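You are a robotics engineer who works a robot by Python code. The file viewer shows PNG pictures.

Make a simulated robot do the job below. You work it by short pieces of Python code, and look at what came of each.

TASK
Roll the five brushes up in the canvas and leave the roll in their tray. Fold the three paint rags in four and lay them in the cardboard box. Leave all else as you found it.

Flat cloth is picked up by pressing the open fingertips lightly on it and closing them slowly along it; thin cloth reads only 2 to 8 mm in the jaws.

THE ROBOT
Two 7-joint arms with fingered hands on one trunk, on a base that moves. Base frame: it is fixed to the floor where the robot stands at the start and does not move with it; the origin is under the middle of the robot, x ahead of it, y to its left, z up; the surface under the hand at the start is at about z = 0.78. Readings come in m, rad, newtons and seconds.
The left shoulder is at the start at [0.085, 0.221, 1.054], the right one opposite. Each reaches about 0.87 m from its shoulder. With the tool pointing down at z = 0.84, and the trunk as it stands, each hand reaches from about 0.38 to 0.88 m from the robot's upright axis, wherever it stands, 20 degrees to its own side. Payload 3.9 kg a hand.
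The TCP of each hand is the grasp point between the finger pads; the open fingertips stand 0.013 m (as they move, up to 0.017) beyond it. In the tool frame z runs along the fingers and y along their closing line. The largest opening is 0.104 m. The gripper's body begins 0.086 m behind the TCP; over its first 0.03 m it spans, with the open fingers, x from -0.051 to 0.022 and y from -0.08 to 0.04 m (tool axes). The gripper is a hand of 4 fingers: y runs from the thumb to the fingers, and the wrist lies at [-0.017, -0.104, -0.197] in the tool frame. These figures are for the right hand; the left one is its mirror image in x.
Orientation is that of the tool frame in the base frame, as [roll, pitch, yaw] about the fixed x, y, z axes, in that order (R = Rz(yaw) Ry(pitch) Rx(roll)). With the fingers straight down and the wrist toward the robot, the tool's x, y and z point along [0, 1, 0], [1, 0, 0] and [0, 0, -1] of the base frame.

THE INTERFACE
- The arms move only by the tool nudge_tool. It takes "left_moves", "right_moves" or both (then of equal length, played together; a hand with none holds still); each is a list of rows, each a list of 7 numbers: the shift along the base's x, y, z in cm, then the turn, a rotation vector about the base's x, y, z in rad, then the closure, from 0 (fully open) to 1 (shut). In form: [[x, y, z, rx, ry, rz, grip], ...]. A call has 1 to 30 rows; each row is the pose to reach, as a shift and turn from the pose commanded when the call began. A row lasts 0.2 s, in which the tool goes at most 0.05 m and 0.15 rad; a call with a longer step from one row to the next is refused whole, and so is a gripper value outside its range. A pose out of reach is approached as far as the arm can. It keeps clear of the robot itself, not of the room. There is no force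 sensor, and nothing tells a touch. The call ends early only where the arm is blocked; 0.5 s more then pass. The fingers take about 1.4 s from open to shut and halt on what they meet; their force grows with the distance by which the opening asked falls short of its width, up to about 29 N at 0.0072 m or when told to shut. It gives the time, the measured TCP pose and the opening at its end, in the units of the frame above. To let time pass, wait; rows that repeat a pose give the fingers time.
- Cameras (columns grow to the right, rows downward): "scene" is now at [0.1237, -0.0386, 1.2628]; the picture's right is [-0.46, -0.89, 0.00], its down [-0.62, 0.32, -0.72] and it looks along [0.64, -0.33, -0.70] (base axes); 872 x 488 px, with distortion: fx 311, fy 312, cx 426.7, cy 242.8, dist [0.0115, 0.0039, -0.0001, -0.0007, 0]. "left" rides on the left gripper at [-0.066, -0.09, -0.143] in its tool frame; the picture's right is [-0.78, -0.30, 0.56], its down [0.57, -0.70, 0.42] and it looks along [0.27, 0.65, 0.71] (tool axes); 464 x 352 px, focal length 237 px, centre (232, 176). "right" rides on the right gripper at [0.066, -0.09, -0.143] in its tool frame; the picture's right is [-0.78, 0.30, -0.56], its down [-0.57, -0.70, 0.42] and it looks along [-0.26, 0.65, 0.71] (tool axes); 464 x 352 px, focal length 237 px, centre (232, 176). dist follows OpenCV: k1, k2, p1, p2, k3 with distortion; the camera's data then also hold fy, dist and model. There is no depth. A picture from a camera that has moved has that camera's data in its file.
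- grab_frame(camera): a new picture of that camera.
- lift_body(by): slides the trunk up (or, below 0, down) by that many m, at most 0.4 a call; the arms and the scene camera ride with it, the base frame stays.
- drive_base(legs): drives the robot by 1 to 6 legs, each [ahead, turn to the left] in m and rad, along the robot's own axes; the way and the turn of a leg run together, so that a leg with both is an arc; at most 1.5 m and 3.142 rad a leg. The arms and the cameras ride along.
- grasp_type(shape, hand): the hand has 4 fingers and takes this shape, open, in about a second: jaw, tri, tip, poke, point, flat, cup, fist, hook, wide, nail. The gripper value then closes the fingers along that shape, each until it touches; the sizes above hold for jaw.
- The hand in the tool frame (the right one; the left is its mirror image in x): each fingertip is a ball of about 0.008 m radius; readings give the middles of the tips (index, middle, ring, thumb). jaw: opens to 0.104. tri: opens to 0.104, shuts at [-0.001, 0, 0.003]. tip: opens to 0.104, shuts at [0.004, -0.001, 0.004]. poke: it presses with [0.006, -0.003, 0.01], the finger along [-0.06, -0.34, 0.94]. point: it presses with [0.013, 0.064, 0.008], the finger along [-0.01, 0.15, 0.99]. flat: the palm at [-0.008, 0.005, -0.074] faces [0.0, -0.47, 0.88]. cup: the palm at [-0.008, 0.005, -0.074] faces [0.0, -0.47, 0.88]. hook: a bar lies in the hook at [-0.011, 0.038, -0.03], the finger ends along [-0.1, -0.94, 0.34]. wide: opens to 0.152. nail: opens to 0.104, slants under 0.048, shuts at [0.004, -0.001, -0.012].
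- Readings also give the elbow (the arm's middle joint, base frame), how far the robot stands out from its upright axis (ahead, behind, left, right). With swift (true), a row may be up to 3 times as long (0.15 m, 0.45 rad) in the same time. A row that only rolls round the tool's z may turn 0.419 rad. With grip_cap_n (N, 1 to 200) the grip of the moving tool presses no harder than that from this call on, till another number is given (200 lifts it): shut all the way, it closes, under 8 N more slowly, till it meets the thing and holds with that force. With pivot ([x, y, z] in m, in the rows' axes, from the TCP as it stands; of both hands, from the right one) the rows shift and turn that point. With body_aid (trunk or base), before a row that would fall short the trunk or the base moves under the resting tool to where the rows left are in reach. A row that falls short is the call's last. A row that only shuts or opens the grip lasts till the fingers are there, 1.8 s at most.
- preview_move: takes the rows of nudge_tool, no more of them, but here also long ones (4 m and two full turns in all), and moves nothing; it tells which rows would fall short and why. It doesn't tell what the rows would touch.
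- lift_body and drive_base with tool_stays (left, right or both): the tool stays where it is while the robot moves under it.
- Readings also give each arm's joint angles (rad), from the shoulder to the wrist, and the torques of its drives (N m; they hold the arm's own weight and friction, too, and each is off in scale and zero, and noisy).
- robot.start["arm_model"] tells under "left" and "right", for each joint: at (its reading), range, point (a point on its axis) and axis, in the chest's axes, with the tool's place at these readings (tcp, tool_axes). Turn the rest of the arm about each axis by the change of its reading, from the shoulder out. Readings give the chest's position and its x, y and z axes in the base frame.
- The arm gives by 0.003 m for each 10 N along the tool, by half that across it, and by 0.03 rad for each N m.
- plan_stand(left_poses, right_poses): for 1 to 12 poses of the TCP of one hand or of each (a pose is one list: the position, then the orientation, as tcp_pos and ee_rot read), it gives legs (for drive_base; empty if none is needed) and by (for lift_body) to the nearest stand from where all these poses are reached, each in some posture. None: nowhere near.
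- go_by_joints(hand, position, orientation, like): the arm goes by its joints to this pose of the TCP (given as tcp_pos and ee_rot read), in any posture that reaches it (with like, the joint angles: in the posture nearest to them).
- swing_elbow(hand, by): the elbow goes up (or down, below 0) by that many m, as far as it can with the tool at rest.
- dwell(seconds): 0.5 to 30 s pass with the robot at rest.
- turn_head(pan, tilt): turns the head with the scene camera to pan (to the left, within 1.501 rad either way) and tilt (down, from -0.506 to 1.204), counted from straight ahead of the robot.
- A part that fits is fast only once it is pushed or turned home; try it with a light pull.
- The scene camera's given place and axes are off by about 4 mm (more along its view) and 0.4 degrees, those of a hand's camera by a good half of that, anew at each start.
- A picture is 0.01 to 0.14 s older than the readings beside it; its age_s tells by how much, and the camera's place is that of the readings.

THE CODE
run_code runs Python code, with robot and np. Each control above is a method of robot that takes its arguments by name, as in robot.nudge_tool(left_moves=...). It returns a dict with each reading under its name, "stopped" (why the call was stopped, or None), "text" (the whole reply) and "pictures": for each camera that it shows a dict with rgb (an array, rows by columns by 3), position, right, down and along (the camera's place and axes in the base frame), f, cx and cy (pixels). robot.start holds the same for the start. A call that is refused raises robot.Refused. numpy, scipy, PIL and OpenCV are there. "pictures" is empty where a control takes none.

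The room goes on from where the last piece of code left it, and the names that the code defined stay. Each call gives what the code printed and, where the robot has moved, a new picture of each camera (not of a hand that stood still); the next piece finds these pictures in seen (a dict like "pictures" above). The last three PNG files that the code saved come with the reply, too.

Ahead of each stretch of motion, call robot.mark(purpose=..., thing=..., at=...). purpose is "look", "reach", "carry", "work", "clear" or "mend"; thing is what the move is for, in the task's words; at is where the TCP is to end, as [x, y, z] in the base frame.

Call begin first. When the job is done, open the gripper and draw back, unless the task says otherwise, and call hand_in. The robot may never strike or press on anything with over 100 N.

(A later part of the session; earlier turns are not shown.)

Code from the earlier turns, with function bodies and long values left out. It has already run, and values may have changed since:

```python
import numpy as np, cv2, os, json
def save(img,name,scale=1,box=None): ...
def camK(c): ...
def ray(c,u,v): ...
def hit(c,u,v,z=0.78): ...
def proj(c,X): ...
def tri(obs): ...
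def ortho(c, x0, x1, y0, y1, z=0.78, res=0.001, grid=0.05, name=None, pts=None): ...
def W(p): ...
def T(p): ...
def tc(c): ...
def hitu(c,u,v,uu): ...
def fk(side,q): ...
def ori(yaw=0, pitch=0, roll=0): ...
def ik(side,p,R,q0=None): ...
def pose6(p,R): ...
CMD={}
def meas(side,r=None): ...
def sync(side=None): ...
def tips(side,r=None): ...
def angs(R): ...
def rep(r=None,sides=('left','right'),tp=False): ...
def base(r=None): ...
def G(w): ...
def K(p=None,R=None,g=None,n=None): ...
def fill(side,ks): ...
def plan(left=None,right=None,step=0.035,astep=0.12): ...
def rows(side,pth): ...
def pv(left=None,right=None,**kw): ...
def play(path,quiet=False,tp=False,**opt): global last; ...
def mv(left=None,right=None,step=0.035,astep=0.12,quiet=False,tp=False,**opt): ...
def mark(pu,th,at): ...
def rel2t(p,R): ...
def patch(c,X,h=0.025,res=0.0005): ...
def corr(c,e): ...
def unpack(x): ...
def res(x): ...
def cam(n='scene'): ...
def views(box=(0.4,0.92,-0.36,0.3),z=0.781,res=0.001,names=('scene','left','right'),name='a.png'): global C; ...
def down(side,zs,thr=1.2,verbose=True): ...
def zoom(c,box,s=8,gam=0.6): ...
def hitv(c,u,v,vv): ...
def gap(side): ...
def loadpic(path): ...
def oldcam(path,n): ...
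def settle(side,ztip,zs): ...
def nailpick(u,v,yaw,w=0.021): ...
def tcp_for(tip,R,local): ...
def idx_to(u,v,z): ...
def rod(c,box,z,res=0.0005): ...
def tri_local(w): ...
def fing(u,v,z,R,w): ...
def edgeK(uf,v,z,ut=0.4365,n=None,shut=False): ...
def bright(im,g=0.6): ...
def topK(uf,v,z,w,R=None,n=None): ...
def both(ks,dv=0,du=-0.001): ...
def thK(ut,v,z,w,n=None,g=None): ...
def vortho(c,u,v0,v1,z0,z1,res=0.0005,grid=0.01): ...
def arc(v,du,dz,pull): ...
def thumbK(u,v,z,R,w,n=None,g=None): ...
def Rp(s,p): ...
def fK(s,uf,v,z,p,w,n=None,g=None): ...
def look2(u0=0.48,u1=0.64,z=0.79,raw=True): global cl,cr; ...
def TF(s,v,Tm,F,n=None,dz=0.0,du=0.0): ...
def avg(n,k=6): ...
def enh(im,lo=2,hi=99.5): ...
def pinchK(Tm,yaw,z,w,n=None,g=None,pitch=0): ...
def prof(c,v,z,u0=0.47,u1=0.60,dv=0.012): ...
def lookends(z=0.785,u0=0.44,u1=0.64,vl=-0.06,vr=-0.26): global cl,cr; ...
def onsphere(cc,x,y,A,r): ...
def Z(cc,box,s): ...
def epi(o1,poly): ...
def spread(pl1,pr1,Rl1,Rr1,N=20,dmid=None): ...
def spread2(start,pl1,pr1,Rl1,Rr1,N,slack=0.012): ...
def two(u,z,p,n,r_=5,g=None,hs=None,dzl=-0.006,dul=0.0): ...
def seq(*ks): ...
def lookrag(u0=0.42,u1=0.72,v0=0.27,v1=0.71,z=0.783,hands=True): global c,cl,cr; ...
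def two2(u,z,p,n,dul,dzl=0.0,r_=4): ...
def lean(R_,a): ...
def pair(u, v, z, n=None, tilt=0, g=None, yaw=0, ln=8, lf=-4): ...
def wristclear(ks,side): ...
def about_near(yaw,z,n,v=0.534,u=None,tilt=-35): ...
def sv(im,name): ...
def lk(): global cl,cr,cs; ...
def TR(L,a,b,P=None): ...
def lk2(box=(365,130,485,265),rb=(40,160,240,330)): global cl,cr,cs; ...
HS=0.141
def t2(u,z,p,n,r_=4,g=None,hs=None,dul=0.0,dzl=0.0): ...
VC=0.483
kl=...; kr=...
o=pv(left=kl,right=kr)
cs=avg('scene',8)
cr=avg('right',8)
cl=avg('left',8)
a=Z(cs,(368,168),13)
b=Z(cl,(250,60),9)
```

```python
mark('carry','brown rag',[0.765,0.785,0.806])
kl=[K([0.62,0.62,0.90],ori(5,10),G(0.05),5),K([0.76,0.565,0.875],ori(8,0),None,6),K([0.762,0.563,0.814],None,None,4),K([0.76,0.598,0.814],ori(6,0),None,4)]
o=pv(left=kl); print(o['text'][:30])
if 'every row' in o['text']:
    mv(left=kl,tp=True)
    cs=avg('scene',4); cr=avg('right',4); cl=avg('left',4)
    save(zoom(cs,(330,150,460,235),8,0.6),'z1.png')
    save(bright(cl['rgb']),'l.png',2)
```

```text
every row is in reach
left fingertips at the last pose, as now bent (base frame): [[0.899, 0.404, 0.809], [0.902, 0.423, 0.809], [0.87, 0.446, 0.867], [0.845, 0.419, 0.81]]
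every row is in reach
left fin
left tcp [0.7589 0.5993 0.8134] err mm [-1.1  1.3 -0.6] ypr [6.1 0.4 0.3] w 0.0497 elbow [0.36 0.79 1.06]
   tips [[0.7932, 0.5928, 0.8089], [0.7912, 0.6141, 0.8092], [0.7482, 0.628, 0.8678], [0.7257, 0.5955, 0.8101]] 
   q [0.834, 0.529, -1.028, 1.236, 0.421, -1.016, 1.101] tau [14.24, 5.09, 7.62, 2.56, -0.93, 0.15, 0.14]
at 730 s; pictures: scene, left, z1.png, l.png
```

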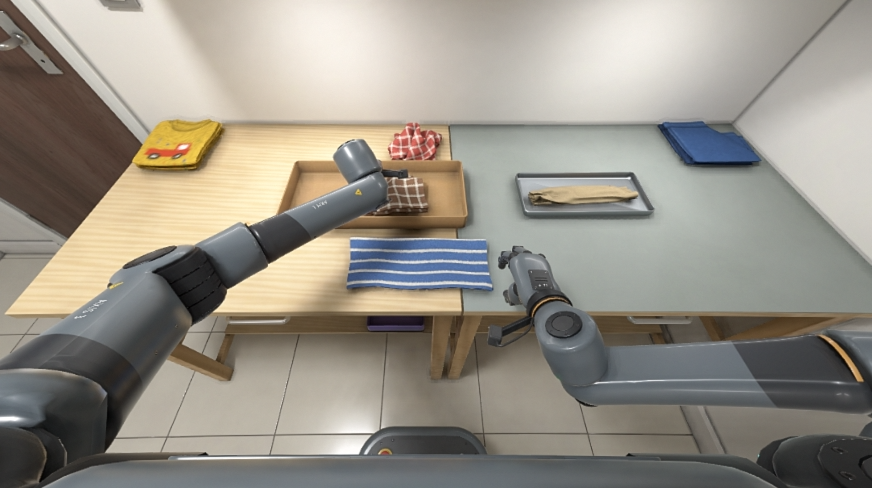

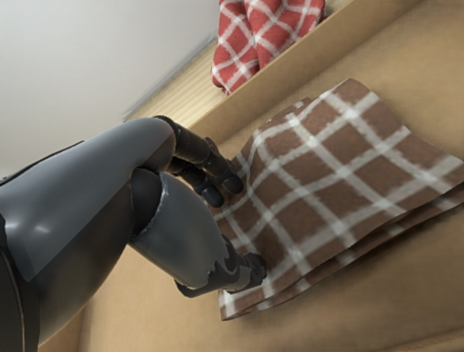

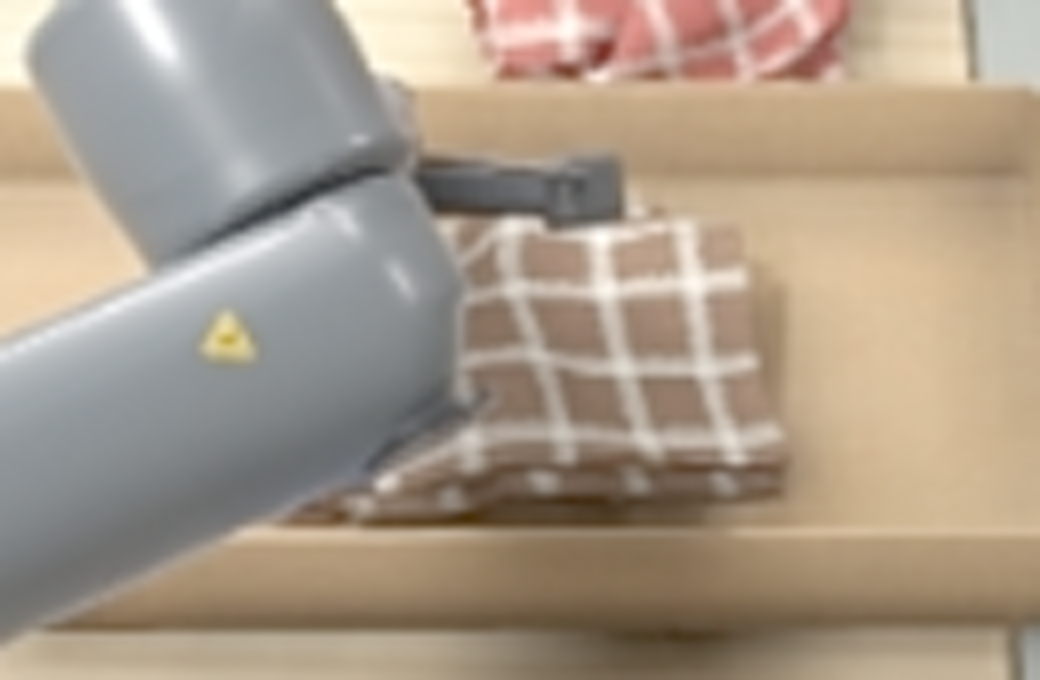

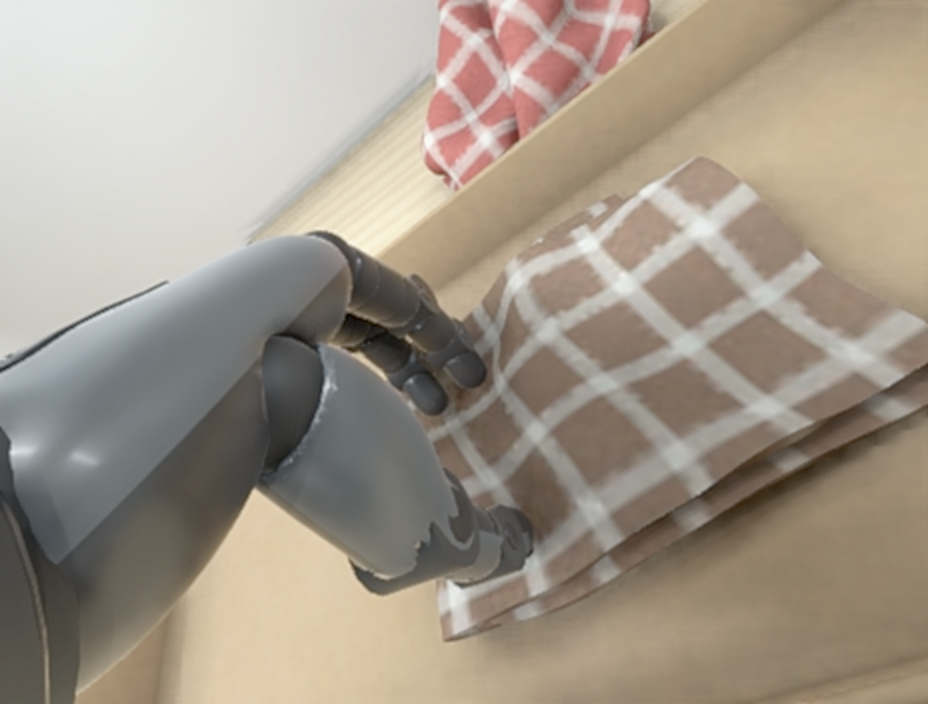

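```python
kl=[K([0.763,0.69,0.813],ori(2,0),None,5),K([0.765,0.778,0.813],ori(-1,0),None,5),K(None,None,None,1)]
mv(left=kl)
mark('reach','blue rag',[0.60,0.485,0.7925])
UC,VM=0.559,0.485
k1=pair(UC,VM,0.84,6,g=G(0.046))
print(k1)
kl=[K([0.762,0.776,0.87],None,None,3),K([0.68,0.65,0.89],ori(-45,0),G(0.046),7),k1[0]]
kl[-1]['n']=8
kr=[K([0.478,0.315,0.873],ori(8,20,4),None,3),K([0.495,0.38,0.875],ori(45,8,5),G(0.046),7),k1[1]]
kr[-1]['n']=8
o=pv(left=kl,right=kr); print(o['text'][:30])
if 'every row' in o['text']:
    mv(left=kl,right=kr,tp=True)
    cs=avg('scene',4); cr=avg('right',4); cl=avg('left',4)
    save(ortho(cs,0.42,0.92,0.27,0.87,z=0.788,res=0.0006,grid=0.02),'o.png')
```

```text
left tcp [0.7648 0.7799 0.8146] err mm [-0.2  1.9  1.6] ypr [-0.6  0.3 -0.2] w 0.0508 elbow [0.32 0.87 1.08]
({'p': array([0.601, 0.485, 0.84 ]), 'R': array([[ 0.9966, -0.0435, -0.0698],
       [-0.0436, -0.999 ,  0.    ],
       [-0.0697,  0.003 , -0.9976]]), 'g': 0.5576923076923077, 'n': 6}, {'p': array([0.517, 0.485, 0.84 ]), 'R': array([[-0.9893,  0.0432,  0.1392],
       [ 0.0436,  0.999 ,  0.    ],
       [-0.139 ,  0.0061, -0.9903]]), 'g': 0.5576923076923077, 'n': 6})
every row is in reach
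left fingertips at the last pose, as now bent (base frame): [[0.675, 0.311, 0.836], [0.695, 0.306, 0.835], [0.728, 0.339, 0.891], [0.702, 0.374, 0.836]]
right fingertips at the last pose, as now bent (base frame): [[0.61, 0.387, 0.835], [0.629, 0.382, 0.838], [0.63, 0.346, 0.898], [0.604, 0.331, 0.837]]
every row is in reach
left fin
left tcp [0.6011 0.4863 0.8389] err mm [ 0.1  1.3 -1.1] ypr [-92.4   0.3  -4. ] w 0.0464 elbow [0.37 0.81 1.09]
   tips [[0.5889, 0.4553, 0.8356], [0.6105, 0.4548, 0.8345], [0.635, 0.4923, 0.8909], [0.6017, 0.5178, 0.8358]] 
   q [0.927, 0.66, -1.035, 1.506, 1.628, -1.079, -0.801] tau [14.82, 3.72, 10.66, 3.67, 0.1, 0.46, 0.24]
right tcp [0.5158 0.4839 0.8421] err mm [-1.2 -1.1  2.1] ypr [87.5  0.1 -8.1] w 0.0457 elbow [0.4  0.14 1.27]
   tips [[0.5074, 0.5147, 0.8367], [0.529, 0.5148, 0.8392], [0.5378, 0.4757, 0.8999], [0.515, 0.453, 0.8396]] 
   q [1.648, 0.822, -2.232, 1.911, 0.178, -0.014, 1.094] tau [15.13, 4.2, 7.86, 0.59, -0.32, 0.21, -0.06]
at 736 s; pictures: scene, right, left, o.png
```

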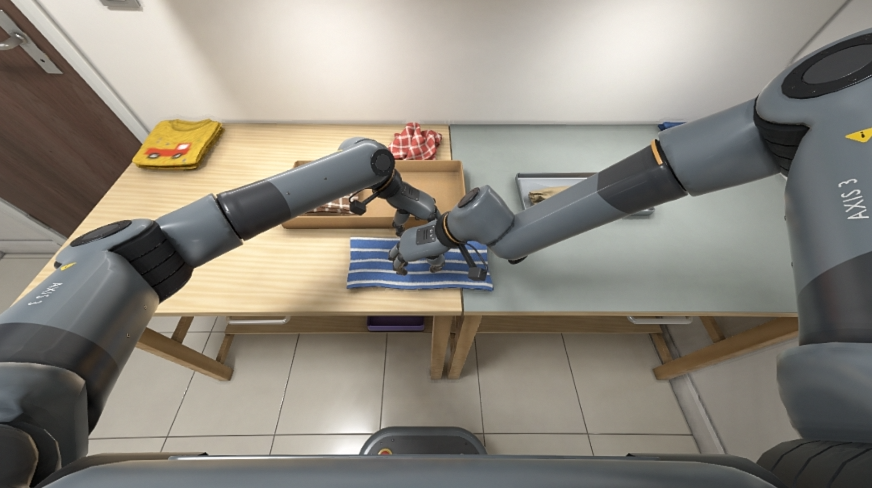

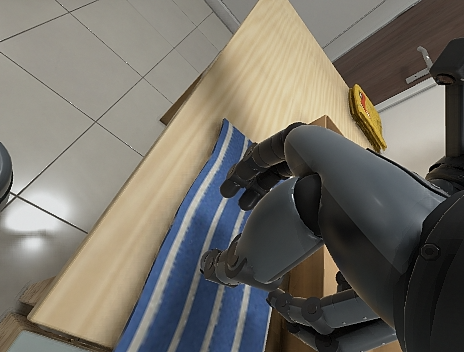

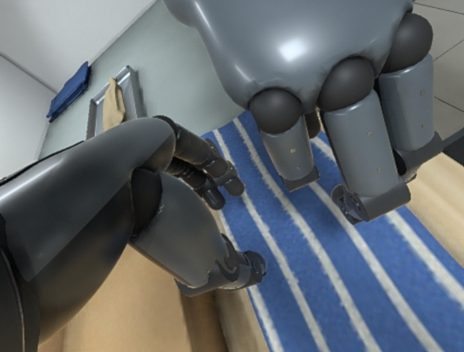

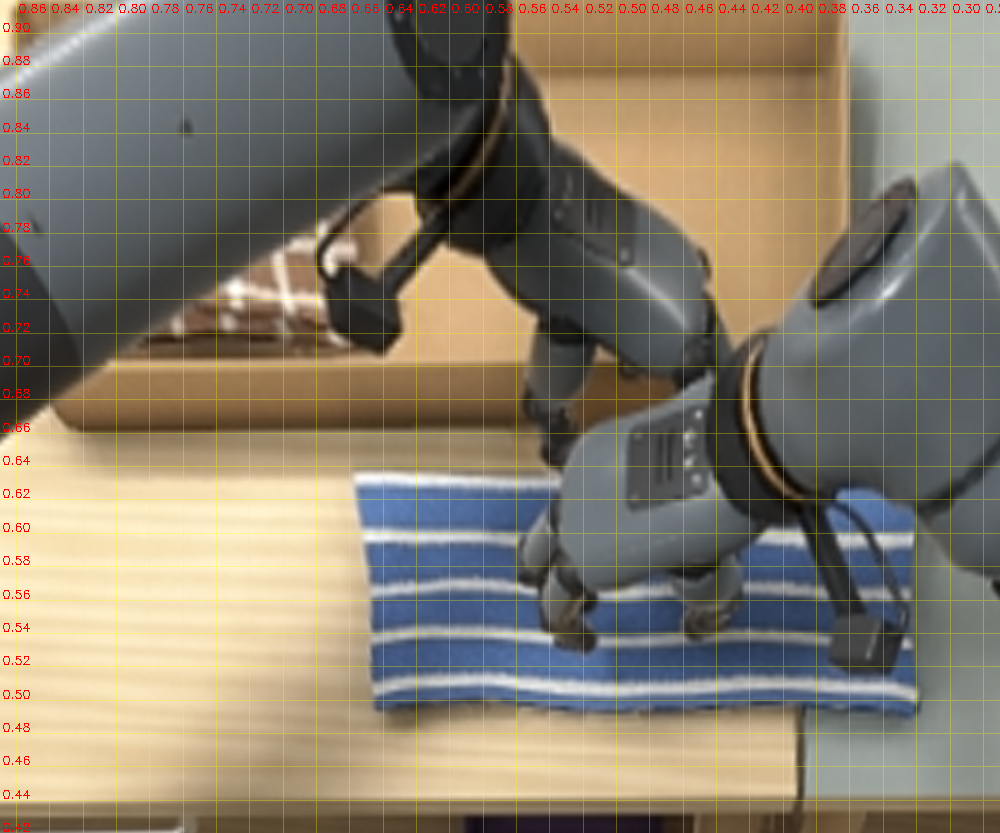

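```python
UC=0.562
mark('work','blue rag',[0.562,0.485,0.86])
def pr(u,v,z,n,tilt=0,g=None,dzr=-0.002,dzl=0.001,**kw):
    a,b=pair(u,v,z,n,tilt=tilt,g=g,**kw)
    a['p']=np.array(a['p'])+[0,0,dzl]; b['p']=np.array(b['p'])+[0,0,dzr]
    return a,b
kl,kr=seq(pr(UC,VM,0.805,3),pr(UC,VM,0.7935,2),pr(UC,VM,0.7935,11,g=1.0),pr(UC,VM,0.7935,2))
mv(left=kl,right=kr,tp=True)
kl,kr=seq(pr(UC,VM,0.81,2),pr(UC,VM,0.86,4))
mv(left=kl,right=kr)
cs=avg('scene',4); cr=avg('right',4); cl=avg('left',4)
save(zoom(cs,(340,200,500,310),6,0.6),'z1.png')
save(np.hstack([bright(cl['rgb']),bright(cr['rgb'])]),'h.png',2)
```

```text
left tcp [0.6035 0.4866 0.7977] err mm [-0.5  1.6  3.2] ypr [-92.4   0.5  -3.7] w 0.0083 elbow [0.37 0.8  1.08]
   tips [[0.5947, 0.473, 0.7947], [0.6133, 0.4729, 0.7938], [0.6381, 0.4911, 0.8588], [0.6022, 0.493, 0.7963]] 
   q [0.892, 0.59, -1.052, 1.391, 1.611, -1.042, -0.888] tau [11.46, 5.69, 6.01, 1.27, -0.77, -0.15, 0.12]
right tcp [0.5198 0.4875 0.7971] err mm [-0.2  2.5  5.6] ypr [87.4  0.8 -8.3] w 0.0115 elbow [0.41 0.14 1.23]
   tips [[0.5131, 0.5032, 0.7918], [0.5314, 0.5015, 0.795], [0.5397, 0.4809, 0.8646], [0.5197, 0.4809, 0.7974]] 
   q [1.487, 0.77, -2.168, 1.794, 0.15, -0.023, 1.038] tau [11.29, 3.07, 1.87, 0.38, -0.24, -0.17, -0.27]
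left tcp [0.6021 0.4876 0.8596] err mm [-1.9  2.6 -1.4] ypr [-92.3   0.1  -4. ] w 0.007 elbow [0.37 0.82 1.1 ]
right tcp [0.5186 0.4852 0.8591] err mm [-1.4  0.2  1.1] ypr [87.4  0.3 -8.2] w 0.0096 elbow [0.4  0.14 1.29]
at 743 s; pictures: scene, right, left, z1.png, h.png
```

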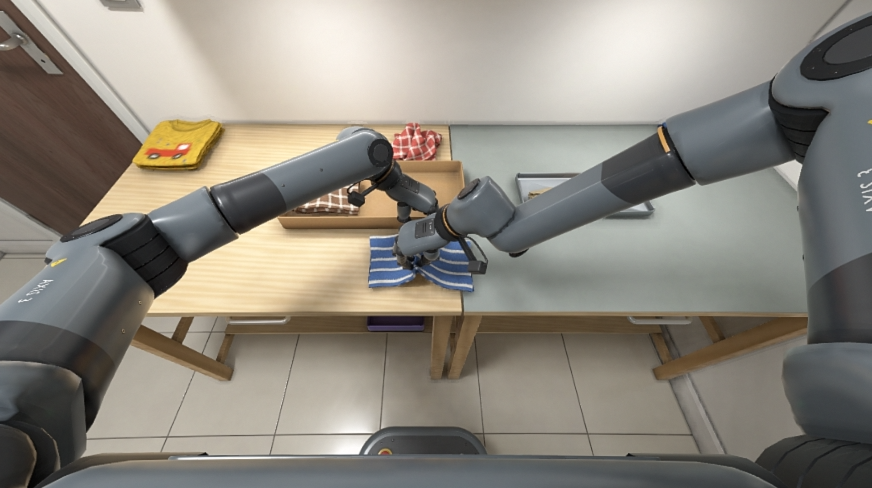

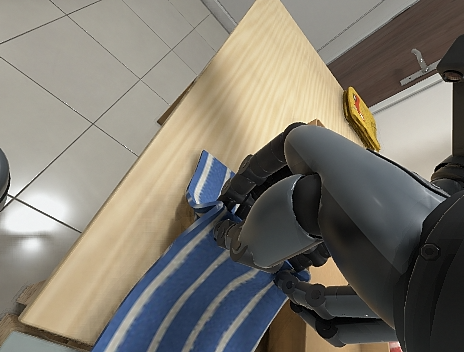

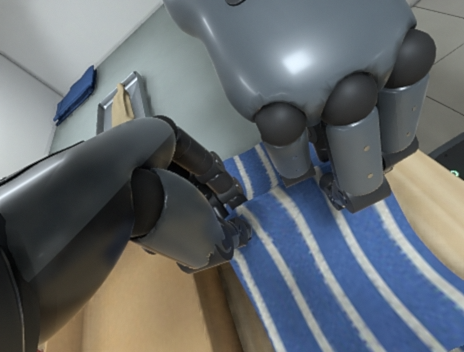

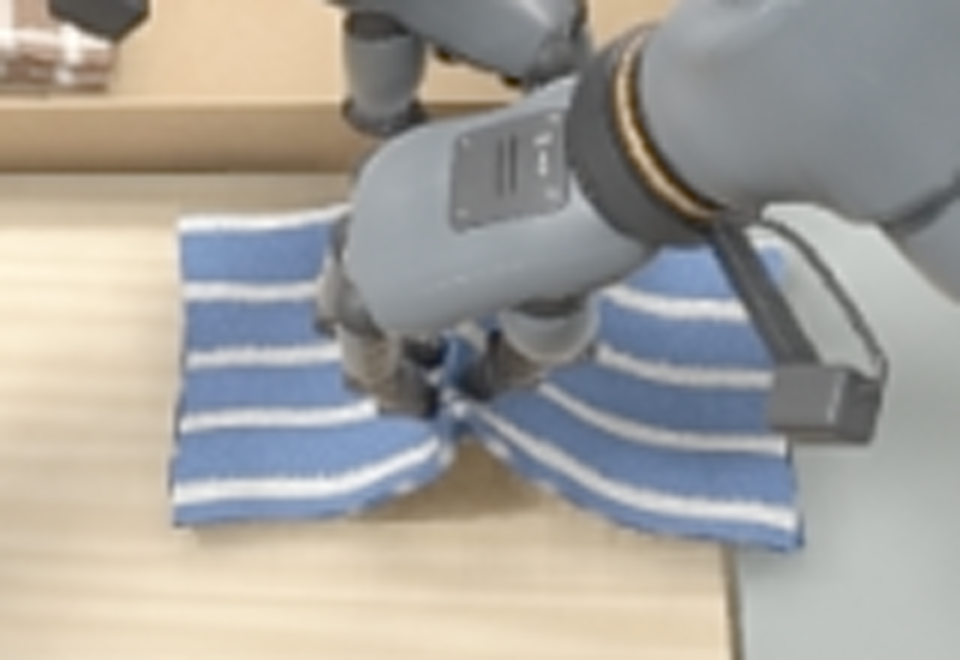

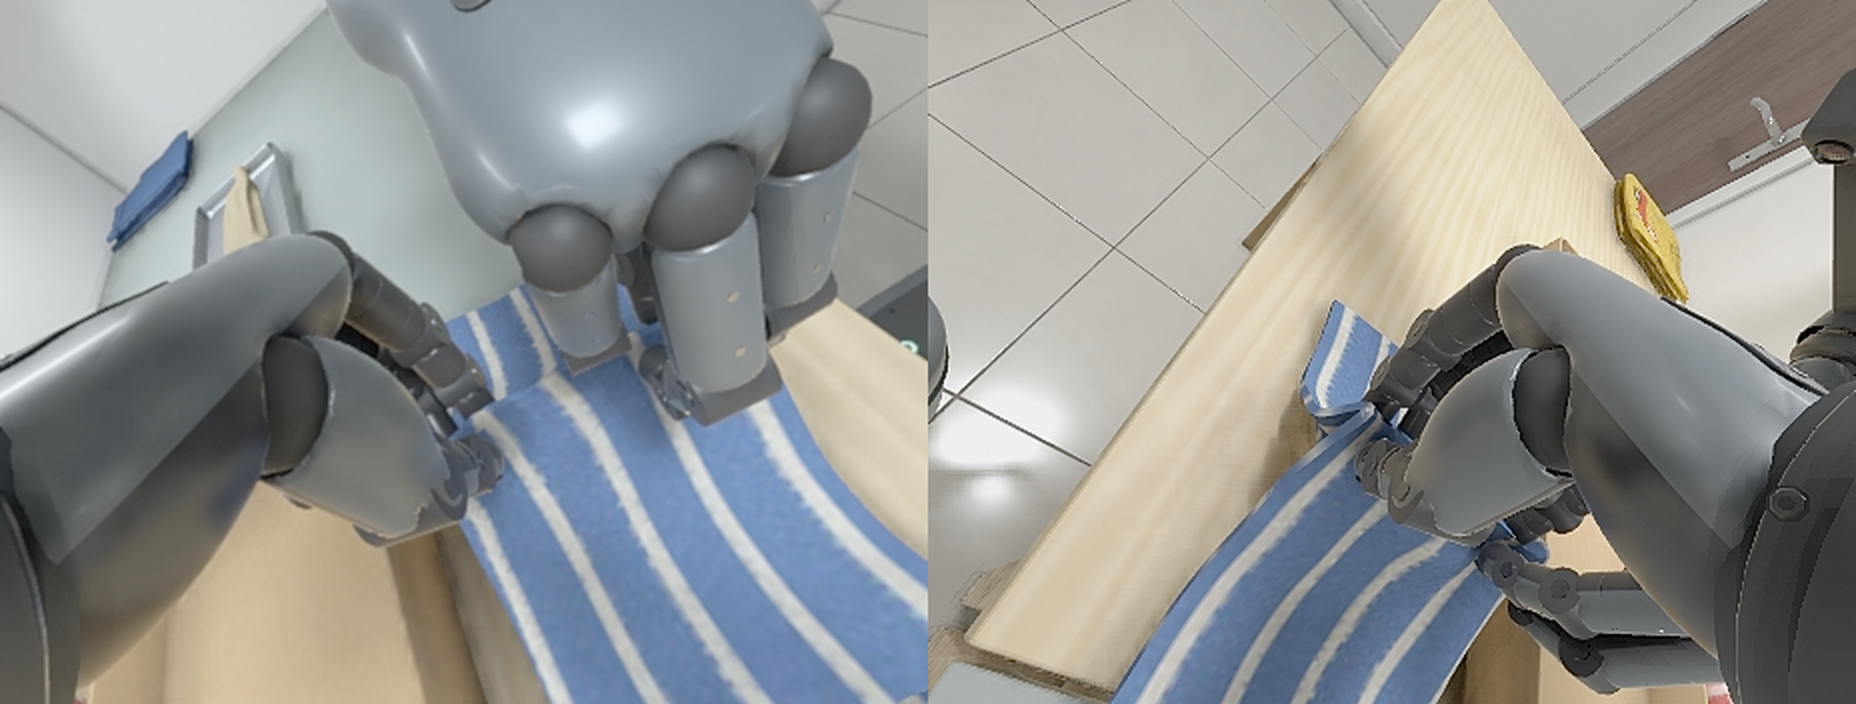

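```python
kl,kr=seq(pr(UC,VM,0.93,3,tilt=-3),pr(0.575,0.46,0.98,4,tilt=-10),pr(0.61,0.36,0.985,5,tilt=-24),pr(0.628,0.29,0.982,5,tilt=-30))
o=pv(left=kl,right=kr); print(o['text'][:300])
print(wristclear(kl,'left').min(),wristclear(kr,'right').min())
if 'every row' in o['text']:
    mark('carry','blue rag',[0.768,0.66,0.815])
    mv(left=kl,right=kr)
    cs=avg('scene',2); cr=avg('right',2); cl=avg('left',2)
    save(zoom(cs,(420,120,580,280),6,0.6),'z1.png')
```

```text
every row is in reach
left fingertips at the last pose, as now bent (base frame): [[0.706, 0.125, 0.986], [0.725, 0.121, 0.985], [0.759, 0.161, 1.034], [0.718, 0.14, 0.978]]
right fingertips at the last pose, as now bent (base frame): [[0.631, 0.164, 0.969], [0.649, 0.161, 0.971], [0.661, 0.176, 1.042], [0.633, 0.147, 0.983]]
every row is in reach
left fingertips at the last pose, as now bent (base frame): [[0.706, 0.125, 0.986], [0.725, 0.121, 0.985], [0.759, 0.161, 1.034], [0.718, 0.14, 0.978]]
right fingertips at the last pose, as now bent (base frame): [[0.631, 0.164, 0.969], [0.649, 0.161, 0.971], [0.661, 0.176, 1.0
0.18 0.27
left tcp [0.6688 0.2897 0.9817] err mm [-1.2 -0.3 -1.3] ypr [-93.9  30.2  -2.3] w 0.0055 elbow [0.41 0.67 1.12]
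right tcp [0.5861 0.2891 0.9801] err mm [ 0.1 -0.9  0.1] ypr [ 92.  -29.7  -8.3] w 0.0072 elbow [0.34 0.12 1.39]
at 747 s; pictures: scene, right, left, z1.png
```

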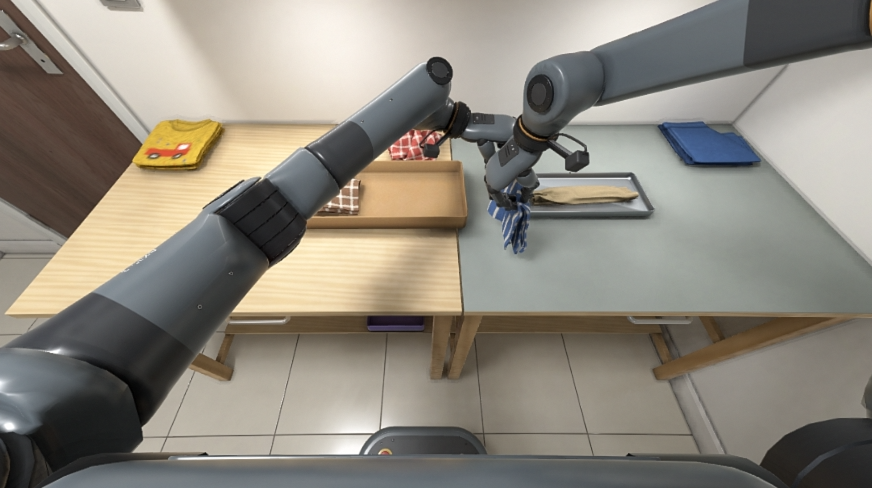

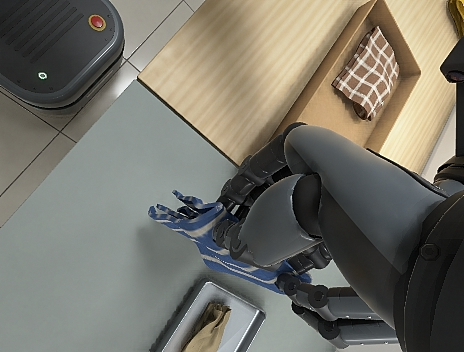

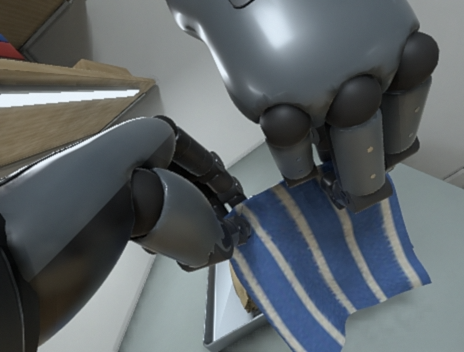

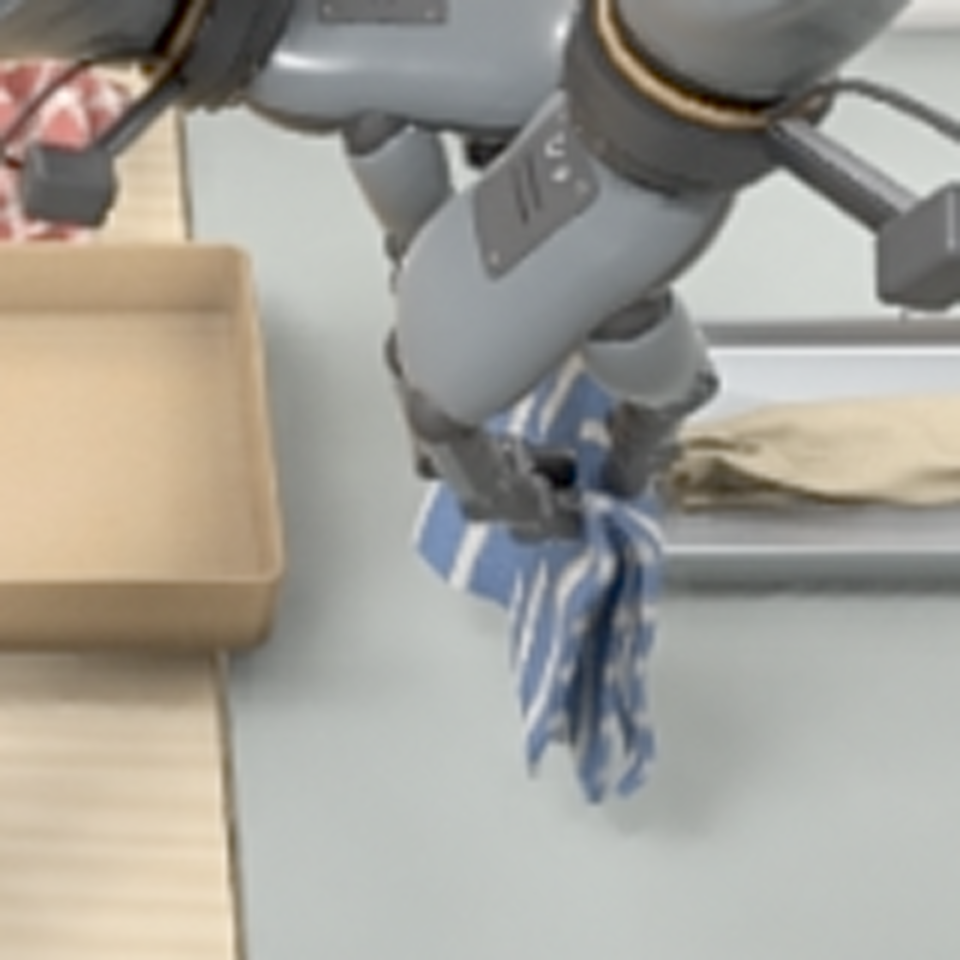

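```python
for s in ('left','right'):
    p,R=meas(s)[:2]; w=p+R@np.array([0.017 if s=='left' else -0.017,-0.104,-0.197]); print(s,w,np.hypot(w[0]+0.14-0.84,w[2]-1.22))
r=robot.drive_base(legs=[[0.138,0]]); last=r; print(r['stopped']); sync(); print(base())
print(CMD['right'][0],CMD['left'][0])
cs=avg('scene',2); cr=avg('right',2); cl=avg('left',2)
save(zoom(cs,(440,120,620,290),5,0.6),'z1.png')
```

```text
left [0.7036 0.4768 1.0988] 0.12129531480523768
right [0.5705 0.2957 1.2029] 0.13060819130247892
None
[0.1867 0.4732 0.0024]
[0.7189 0.2901 0.9818] [0.8022 0.2908 0.9847]
at 752 s; pictures: scene, right, left, z1.png
```

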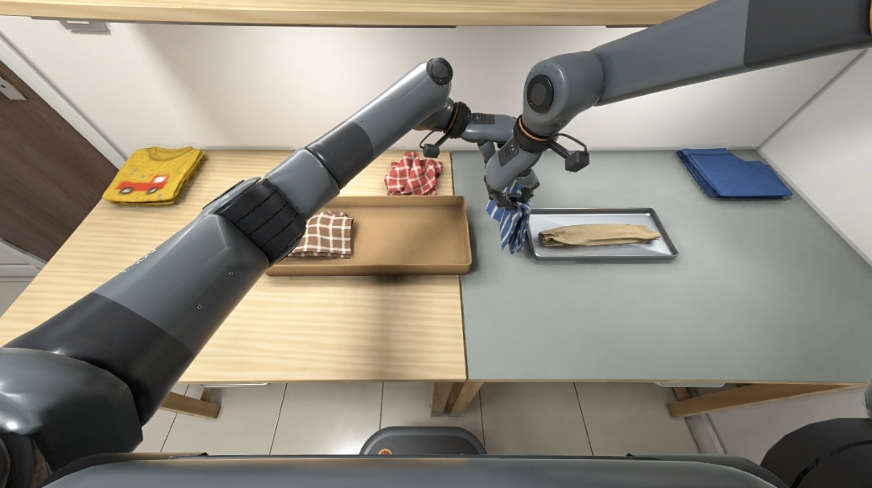

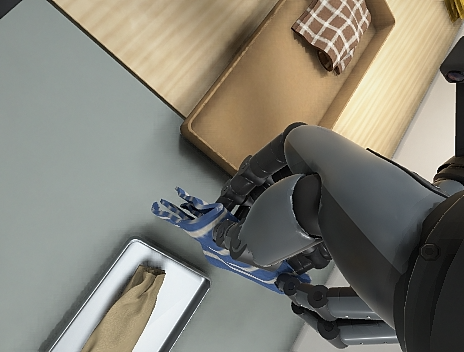

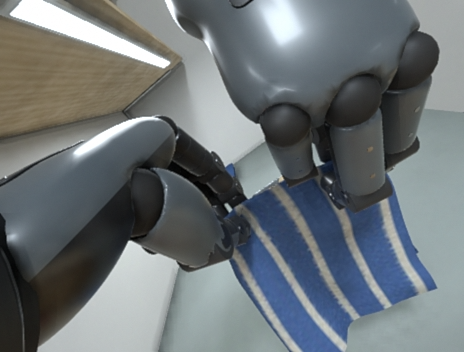

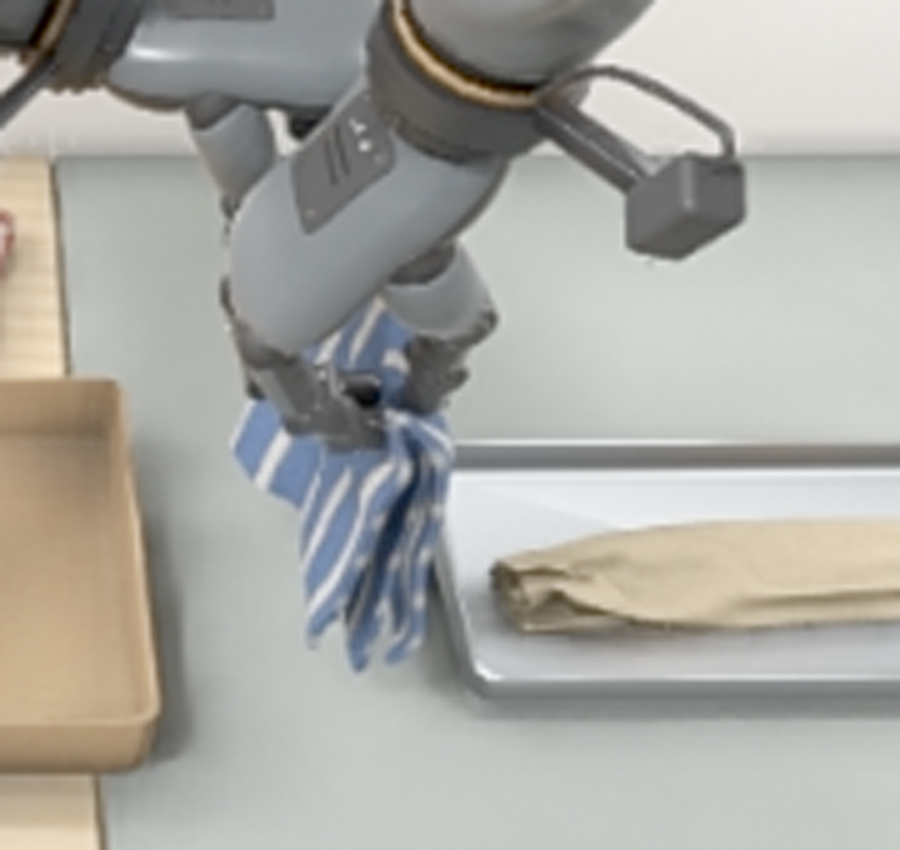

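```python
cr=avg('right',6); cs=avg('scene',4)
save(ortho(cr,0.64,0.90,0.56,0.88,z=0.805,res=0.0004,grid=0.02),'o.png')
save(ortho(cs,0.64,0.90,0.56,0.88,z=0.805,res=0.0004,grid=0.02),'o2.png')
```

```text
at 753 s; pictures: o.png, o2.png
```

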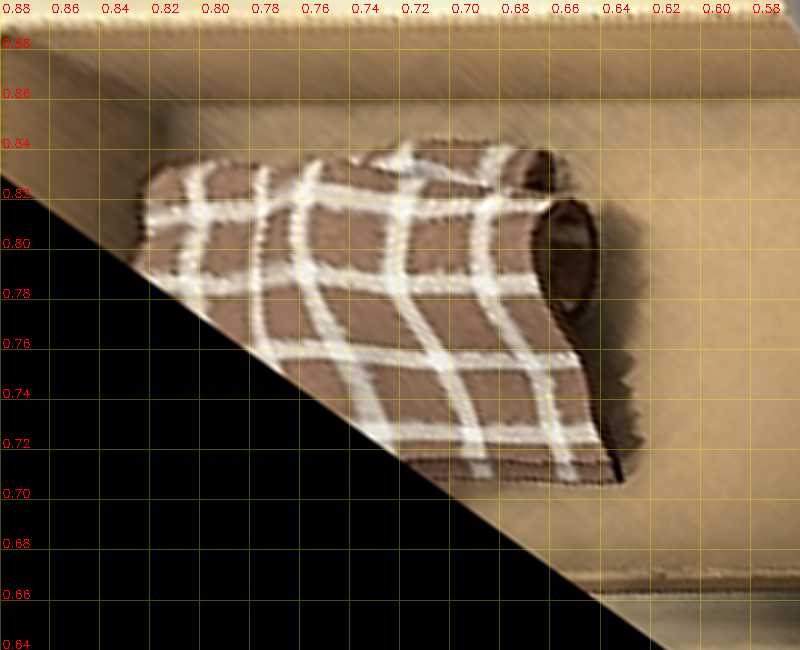

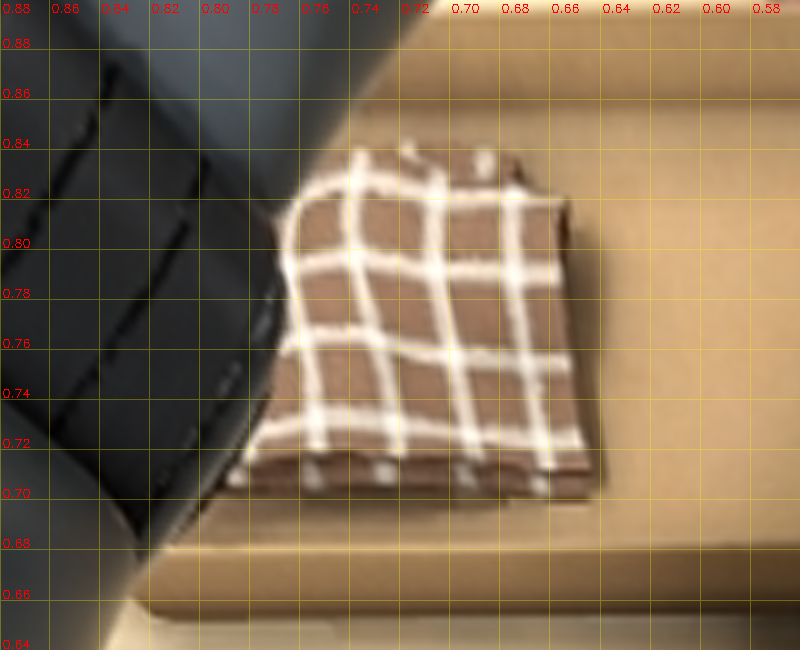

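```python
UB=0.768
kl,kr=seq(pr(UB,0.285,0.952,3,tilt=-30),pr(UB,0.36,0.945,4,tilt=-30),pr(UB,0.43,0.912,4,tilt=-32),pr(UB,0.485,0.872,3,tilt=-34),pr(UB,0.53,0.842,3,tilt=-35),pr(UB,0.58,0.826,3,tilt=-35),pr(UB,0.63,0.826,3,tilt=-33))
o=pv(left=kl,right=kr); print(o['text'][:30])
print(wristclear(kl,'left').min(),wristclear(kr,'right').min())
if 'every row' in o['text']:
    mv(left=kl,right=kr)
    cs=avg('scene',3); cr=avg('right',3); cl=avg('left',3)
    save(zoom(cs,(300,170,480,290),6,0.6),'z1.png')
    save(np.hstack([bright(cl['rgb']),bright(cr['rgb'])]),'h.png',2)
```

```text
left hand would fall short: row 19, 20, 21, 22, 23 (row 19: the arm is stretched; short by 0.009 m and 0.0 rad; the last pose is in reach with the trunk moved by -0.05 m; with body_aid the robot looks for a place from which the rows are in reach)
left fingertips at the last pose, as now bent (base frame): [[0.922, 0.424, 0.829], [0.94, 0.419, 0.829], [0.975, 0.463, 0.875], [0.933, 0.438, 0.822]]
right fingertips at the last pose, as now bent (base frame): [[0.845, 0.463, 0.811], [0.864, 0.46, 0.814], [0.877, 0.479, 0.882], [0.848, 0.446, 0.826]]
left hand would fall short: ro
0.129 0.137
at 753 s; pictures: scene
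```

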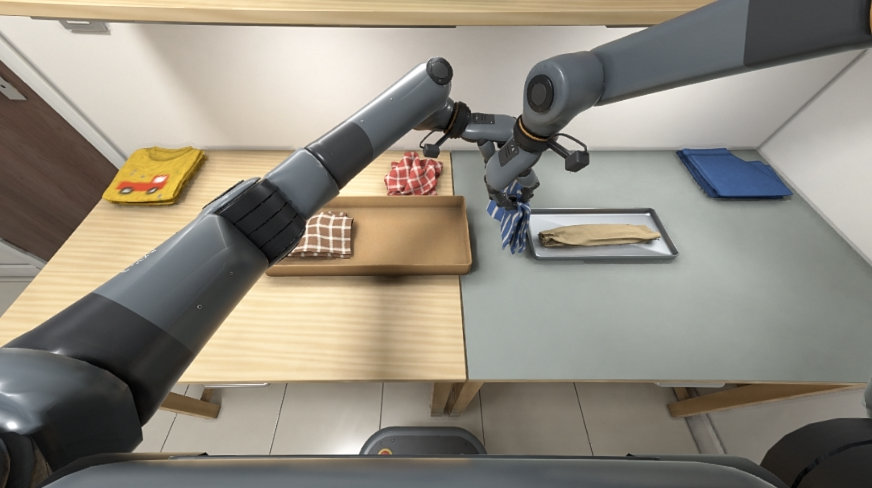

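```python
def comb(UB,te,vend=0.63):
    return seq(pr(UB,0.285,0.952,3,tilt=-30),pr(UB,0.36,0.945,4,tilt=-30),pr(UB,0.43,0.912,4,tilt=-31),pr(UB,0.485,0.872,3,tilt=-30),pr(UB,0.53,0.842,3,tilt=te-2),pr(UB,0.58,0.826,3,tilt=te),pr(UB,vend,0.826,3,tilt=te),pr(UB,vend+0.02,0.815,2,tilt=te))
for UB,te in [(0.766,-26),(0.762,-26),(0.762,-20)]:
    kl,kr=comb(UB,te)
    o=pv(left=kl,right=kr); print(UB,te,o['text'][:200].split('\n')[0])
```

```text
left hand would fall short: row 24, 25 (row 24: the arm is stretched; short by 0.008 m and 0.0 rad; the last pose is in reach with the trunk moved by -0.05 m; with body_aid the robot looks for a place from which the rows are in reach)
left fingertips at the last pose, as now bent (base frame): [[0.924, 0.444, 0.817], [0.942, 0.438, 0.816], [0.976, 0.476, 0.868], [0.936, 0.459, 0.811]]
right fingertips at the last pose, as now bent (base frame): [[0.848, 0.484, 0.801], [0.866, 0.481, 0.805], [0.878, 0.492, 0.875], [0.851, 0.466, 0.814]]
0.766 -26 left hand would fall short: row 24, 25 (row 24: the arm is stretched; short by 0.008 m and 0.0 rad; the last pose is in reach with the trunk moved by -0.05 m; with body_aid the robot looks for a place
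left hand would fall short: row 25 (row 25: the arm is stretched; short by 0.009 m and 0.0 rad; the last pose is in reach with the trunk moved by -0.05 m; with body_aid the robot looks for a place from which the rows are in reach)
left fingertips at the last pose, as now bent (base frame): [[0.92, 0.445, 0.817], [0.938, 0.439, 0.816], [0.972, 0.477, 0.868], [0.932, 0.459, 0.811]]
right fingertips at the last pose, as now bent (base frame): [[0.844, 0.485, 0.801], [0.863, 0.482, 0.805], [0.874, 0.493, 0.875], [0.847, 0.467, 0.814]]
0.762 -26 left hand would fall short: row 25 (row 25: the arm is stretched; short by 0.009 m and 0.0 rad; the last pose is in reach with the trunk moved by -0.05 m; with body_aid the robot looks for a place fro
every row is in reach
left fingertips at the last pose, as now bent (base frame): [[0.92, 0.444, 0.815], [0.938, 0.439, 0.814], [0.971, 0.472, 0.871], [0.932, 0.46, 0.812]]
right fingertips at the last pose, as now bent (base frame): [[0.844, 0.486, 0.802], [0.863, 0.482, 0.806], [0.873, 0.486, 0.877], [0.847, 0.466, 0.813]]
0.762 -20 every row is in reach
at 753 s; pictures: scene
```

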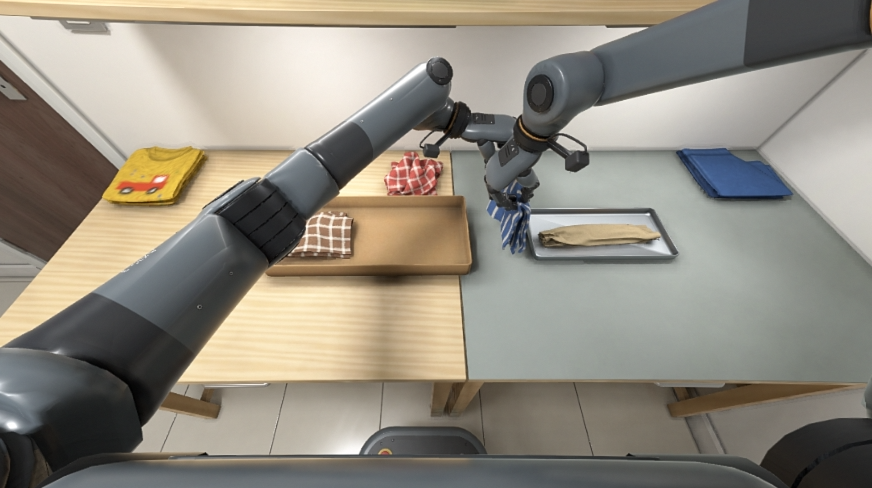

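```python
r=robot.lift_body(by=-0.032); last=r; print(r['stopped']); sync(); print(CMD['left'][0],CMD['right'][0])
def comb(UB,te,vend=0.63):
    return seq(pr(UB,0.36,0.945,4,tilt=-30),pr(UB,0.43,0.912,4,tilt=-31),pr(UB,0.485,0.872,3,tilt=-32),pr(UB,0.53,0.842,3,tilt=te-2),pr(UB,0.58,0.826,3,tilt=te),pr(UB,vend,0.826,3,tilt=te))
kl,kr=comb(0.765,-30,0.625)
o=pv(left=kl,right=kr); print(o['text'][:30])
if 'every row' in o['text']:
    mv(left=kl,right=kr)
    cs=avg('scene',3); cr=avg('right',3); cl=avg('left',3)
    save(zoom(cs,(300,170,480,290),6,0.6),'z1.png')
    save(np.hstack([bright(cl['rgb']),bright(cr['rgb'])]),'h.png',2)
```

```text
None
[0.8053 0.2921 0.9516] [0.7223 0.2888 0.9483]
every row is in reach
left fingertips at the last pose, as now bent (base frame): [[0.914, 0.419, 0.83], [0.932, 0.414, 0.829], [0.967, 0.455, 0.878], [0.926, 0.434, 0.823]]
right fingertips at the last pose, as now bent (base frame): [[0.838, 0.461, 0.813], [0.857, 0.458, 0.816], [0.869, 0.474, 0.885], [0.841, 0.444, 0.827]]
every row is in reach
left fin
left tcp [0.8073 0.6269 0.8271] err mm [0.3 1.9 0.1] ypr [-94.   30.5  -2. ] w 0.0055 elbow [0.51 0.8  1.06]
right tcp [0.7235 0.6288 0.8249] err mm [0.5 3.8 0.9] ypr [ 91.9 -30.   -8. ] w 0.0068 elbow [0.54 0.37 1.2 ]
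at 759 s; pictures: scene, right, left, z1.png, h.png
```

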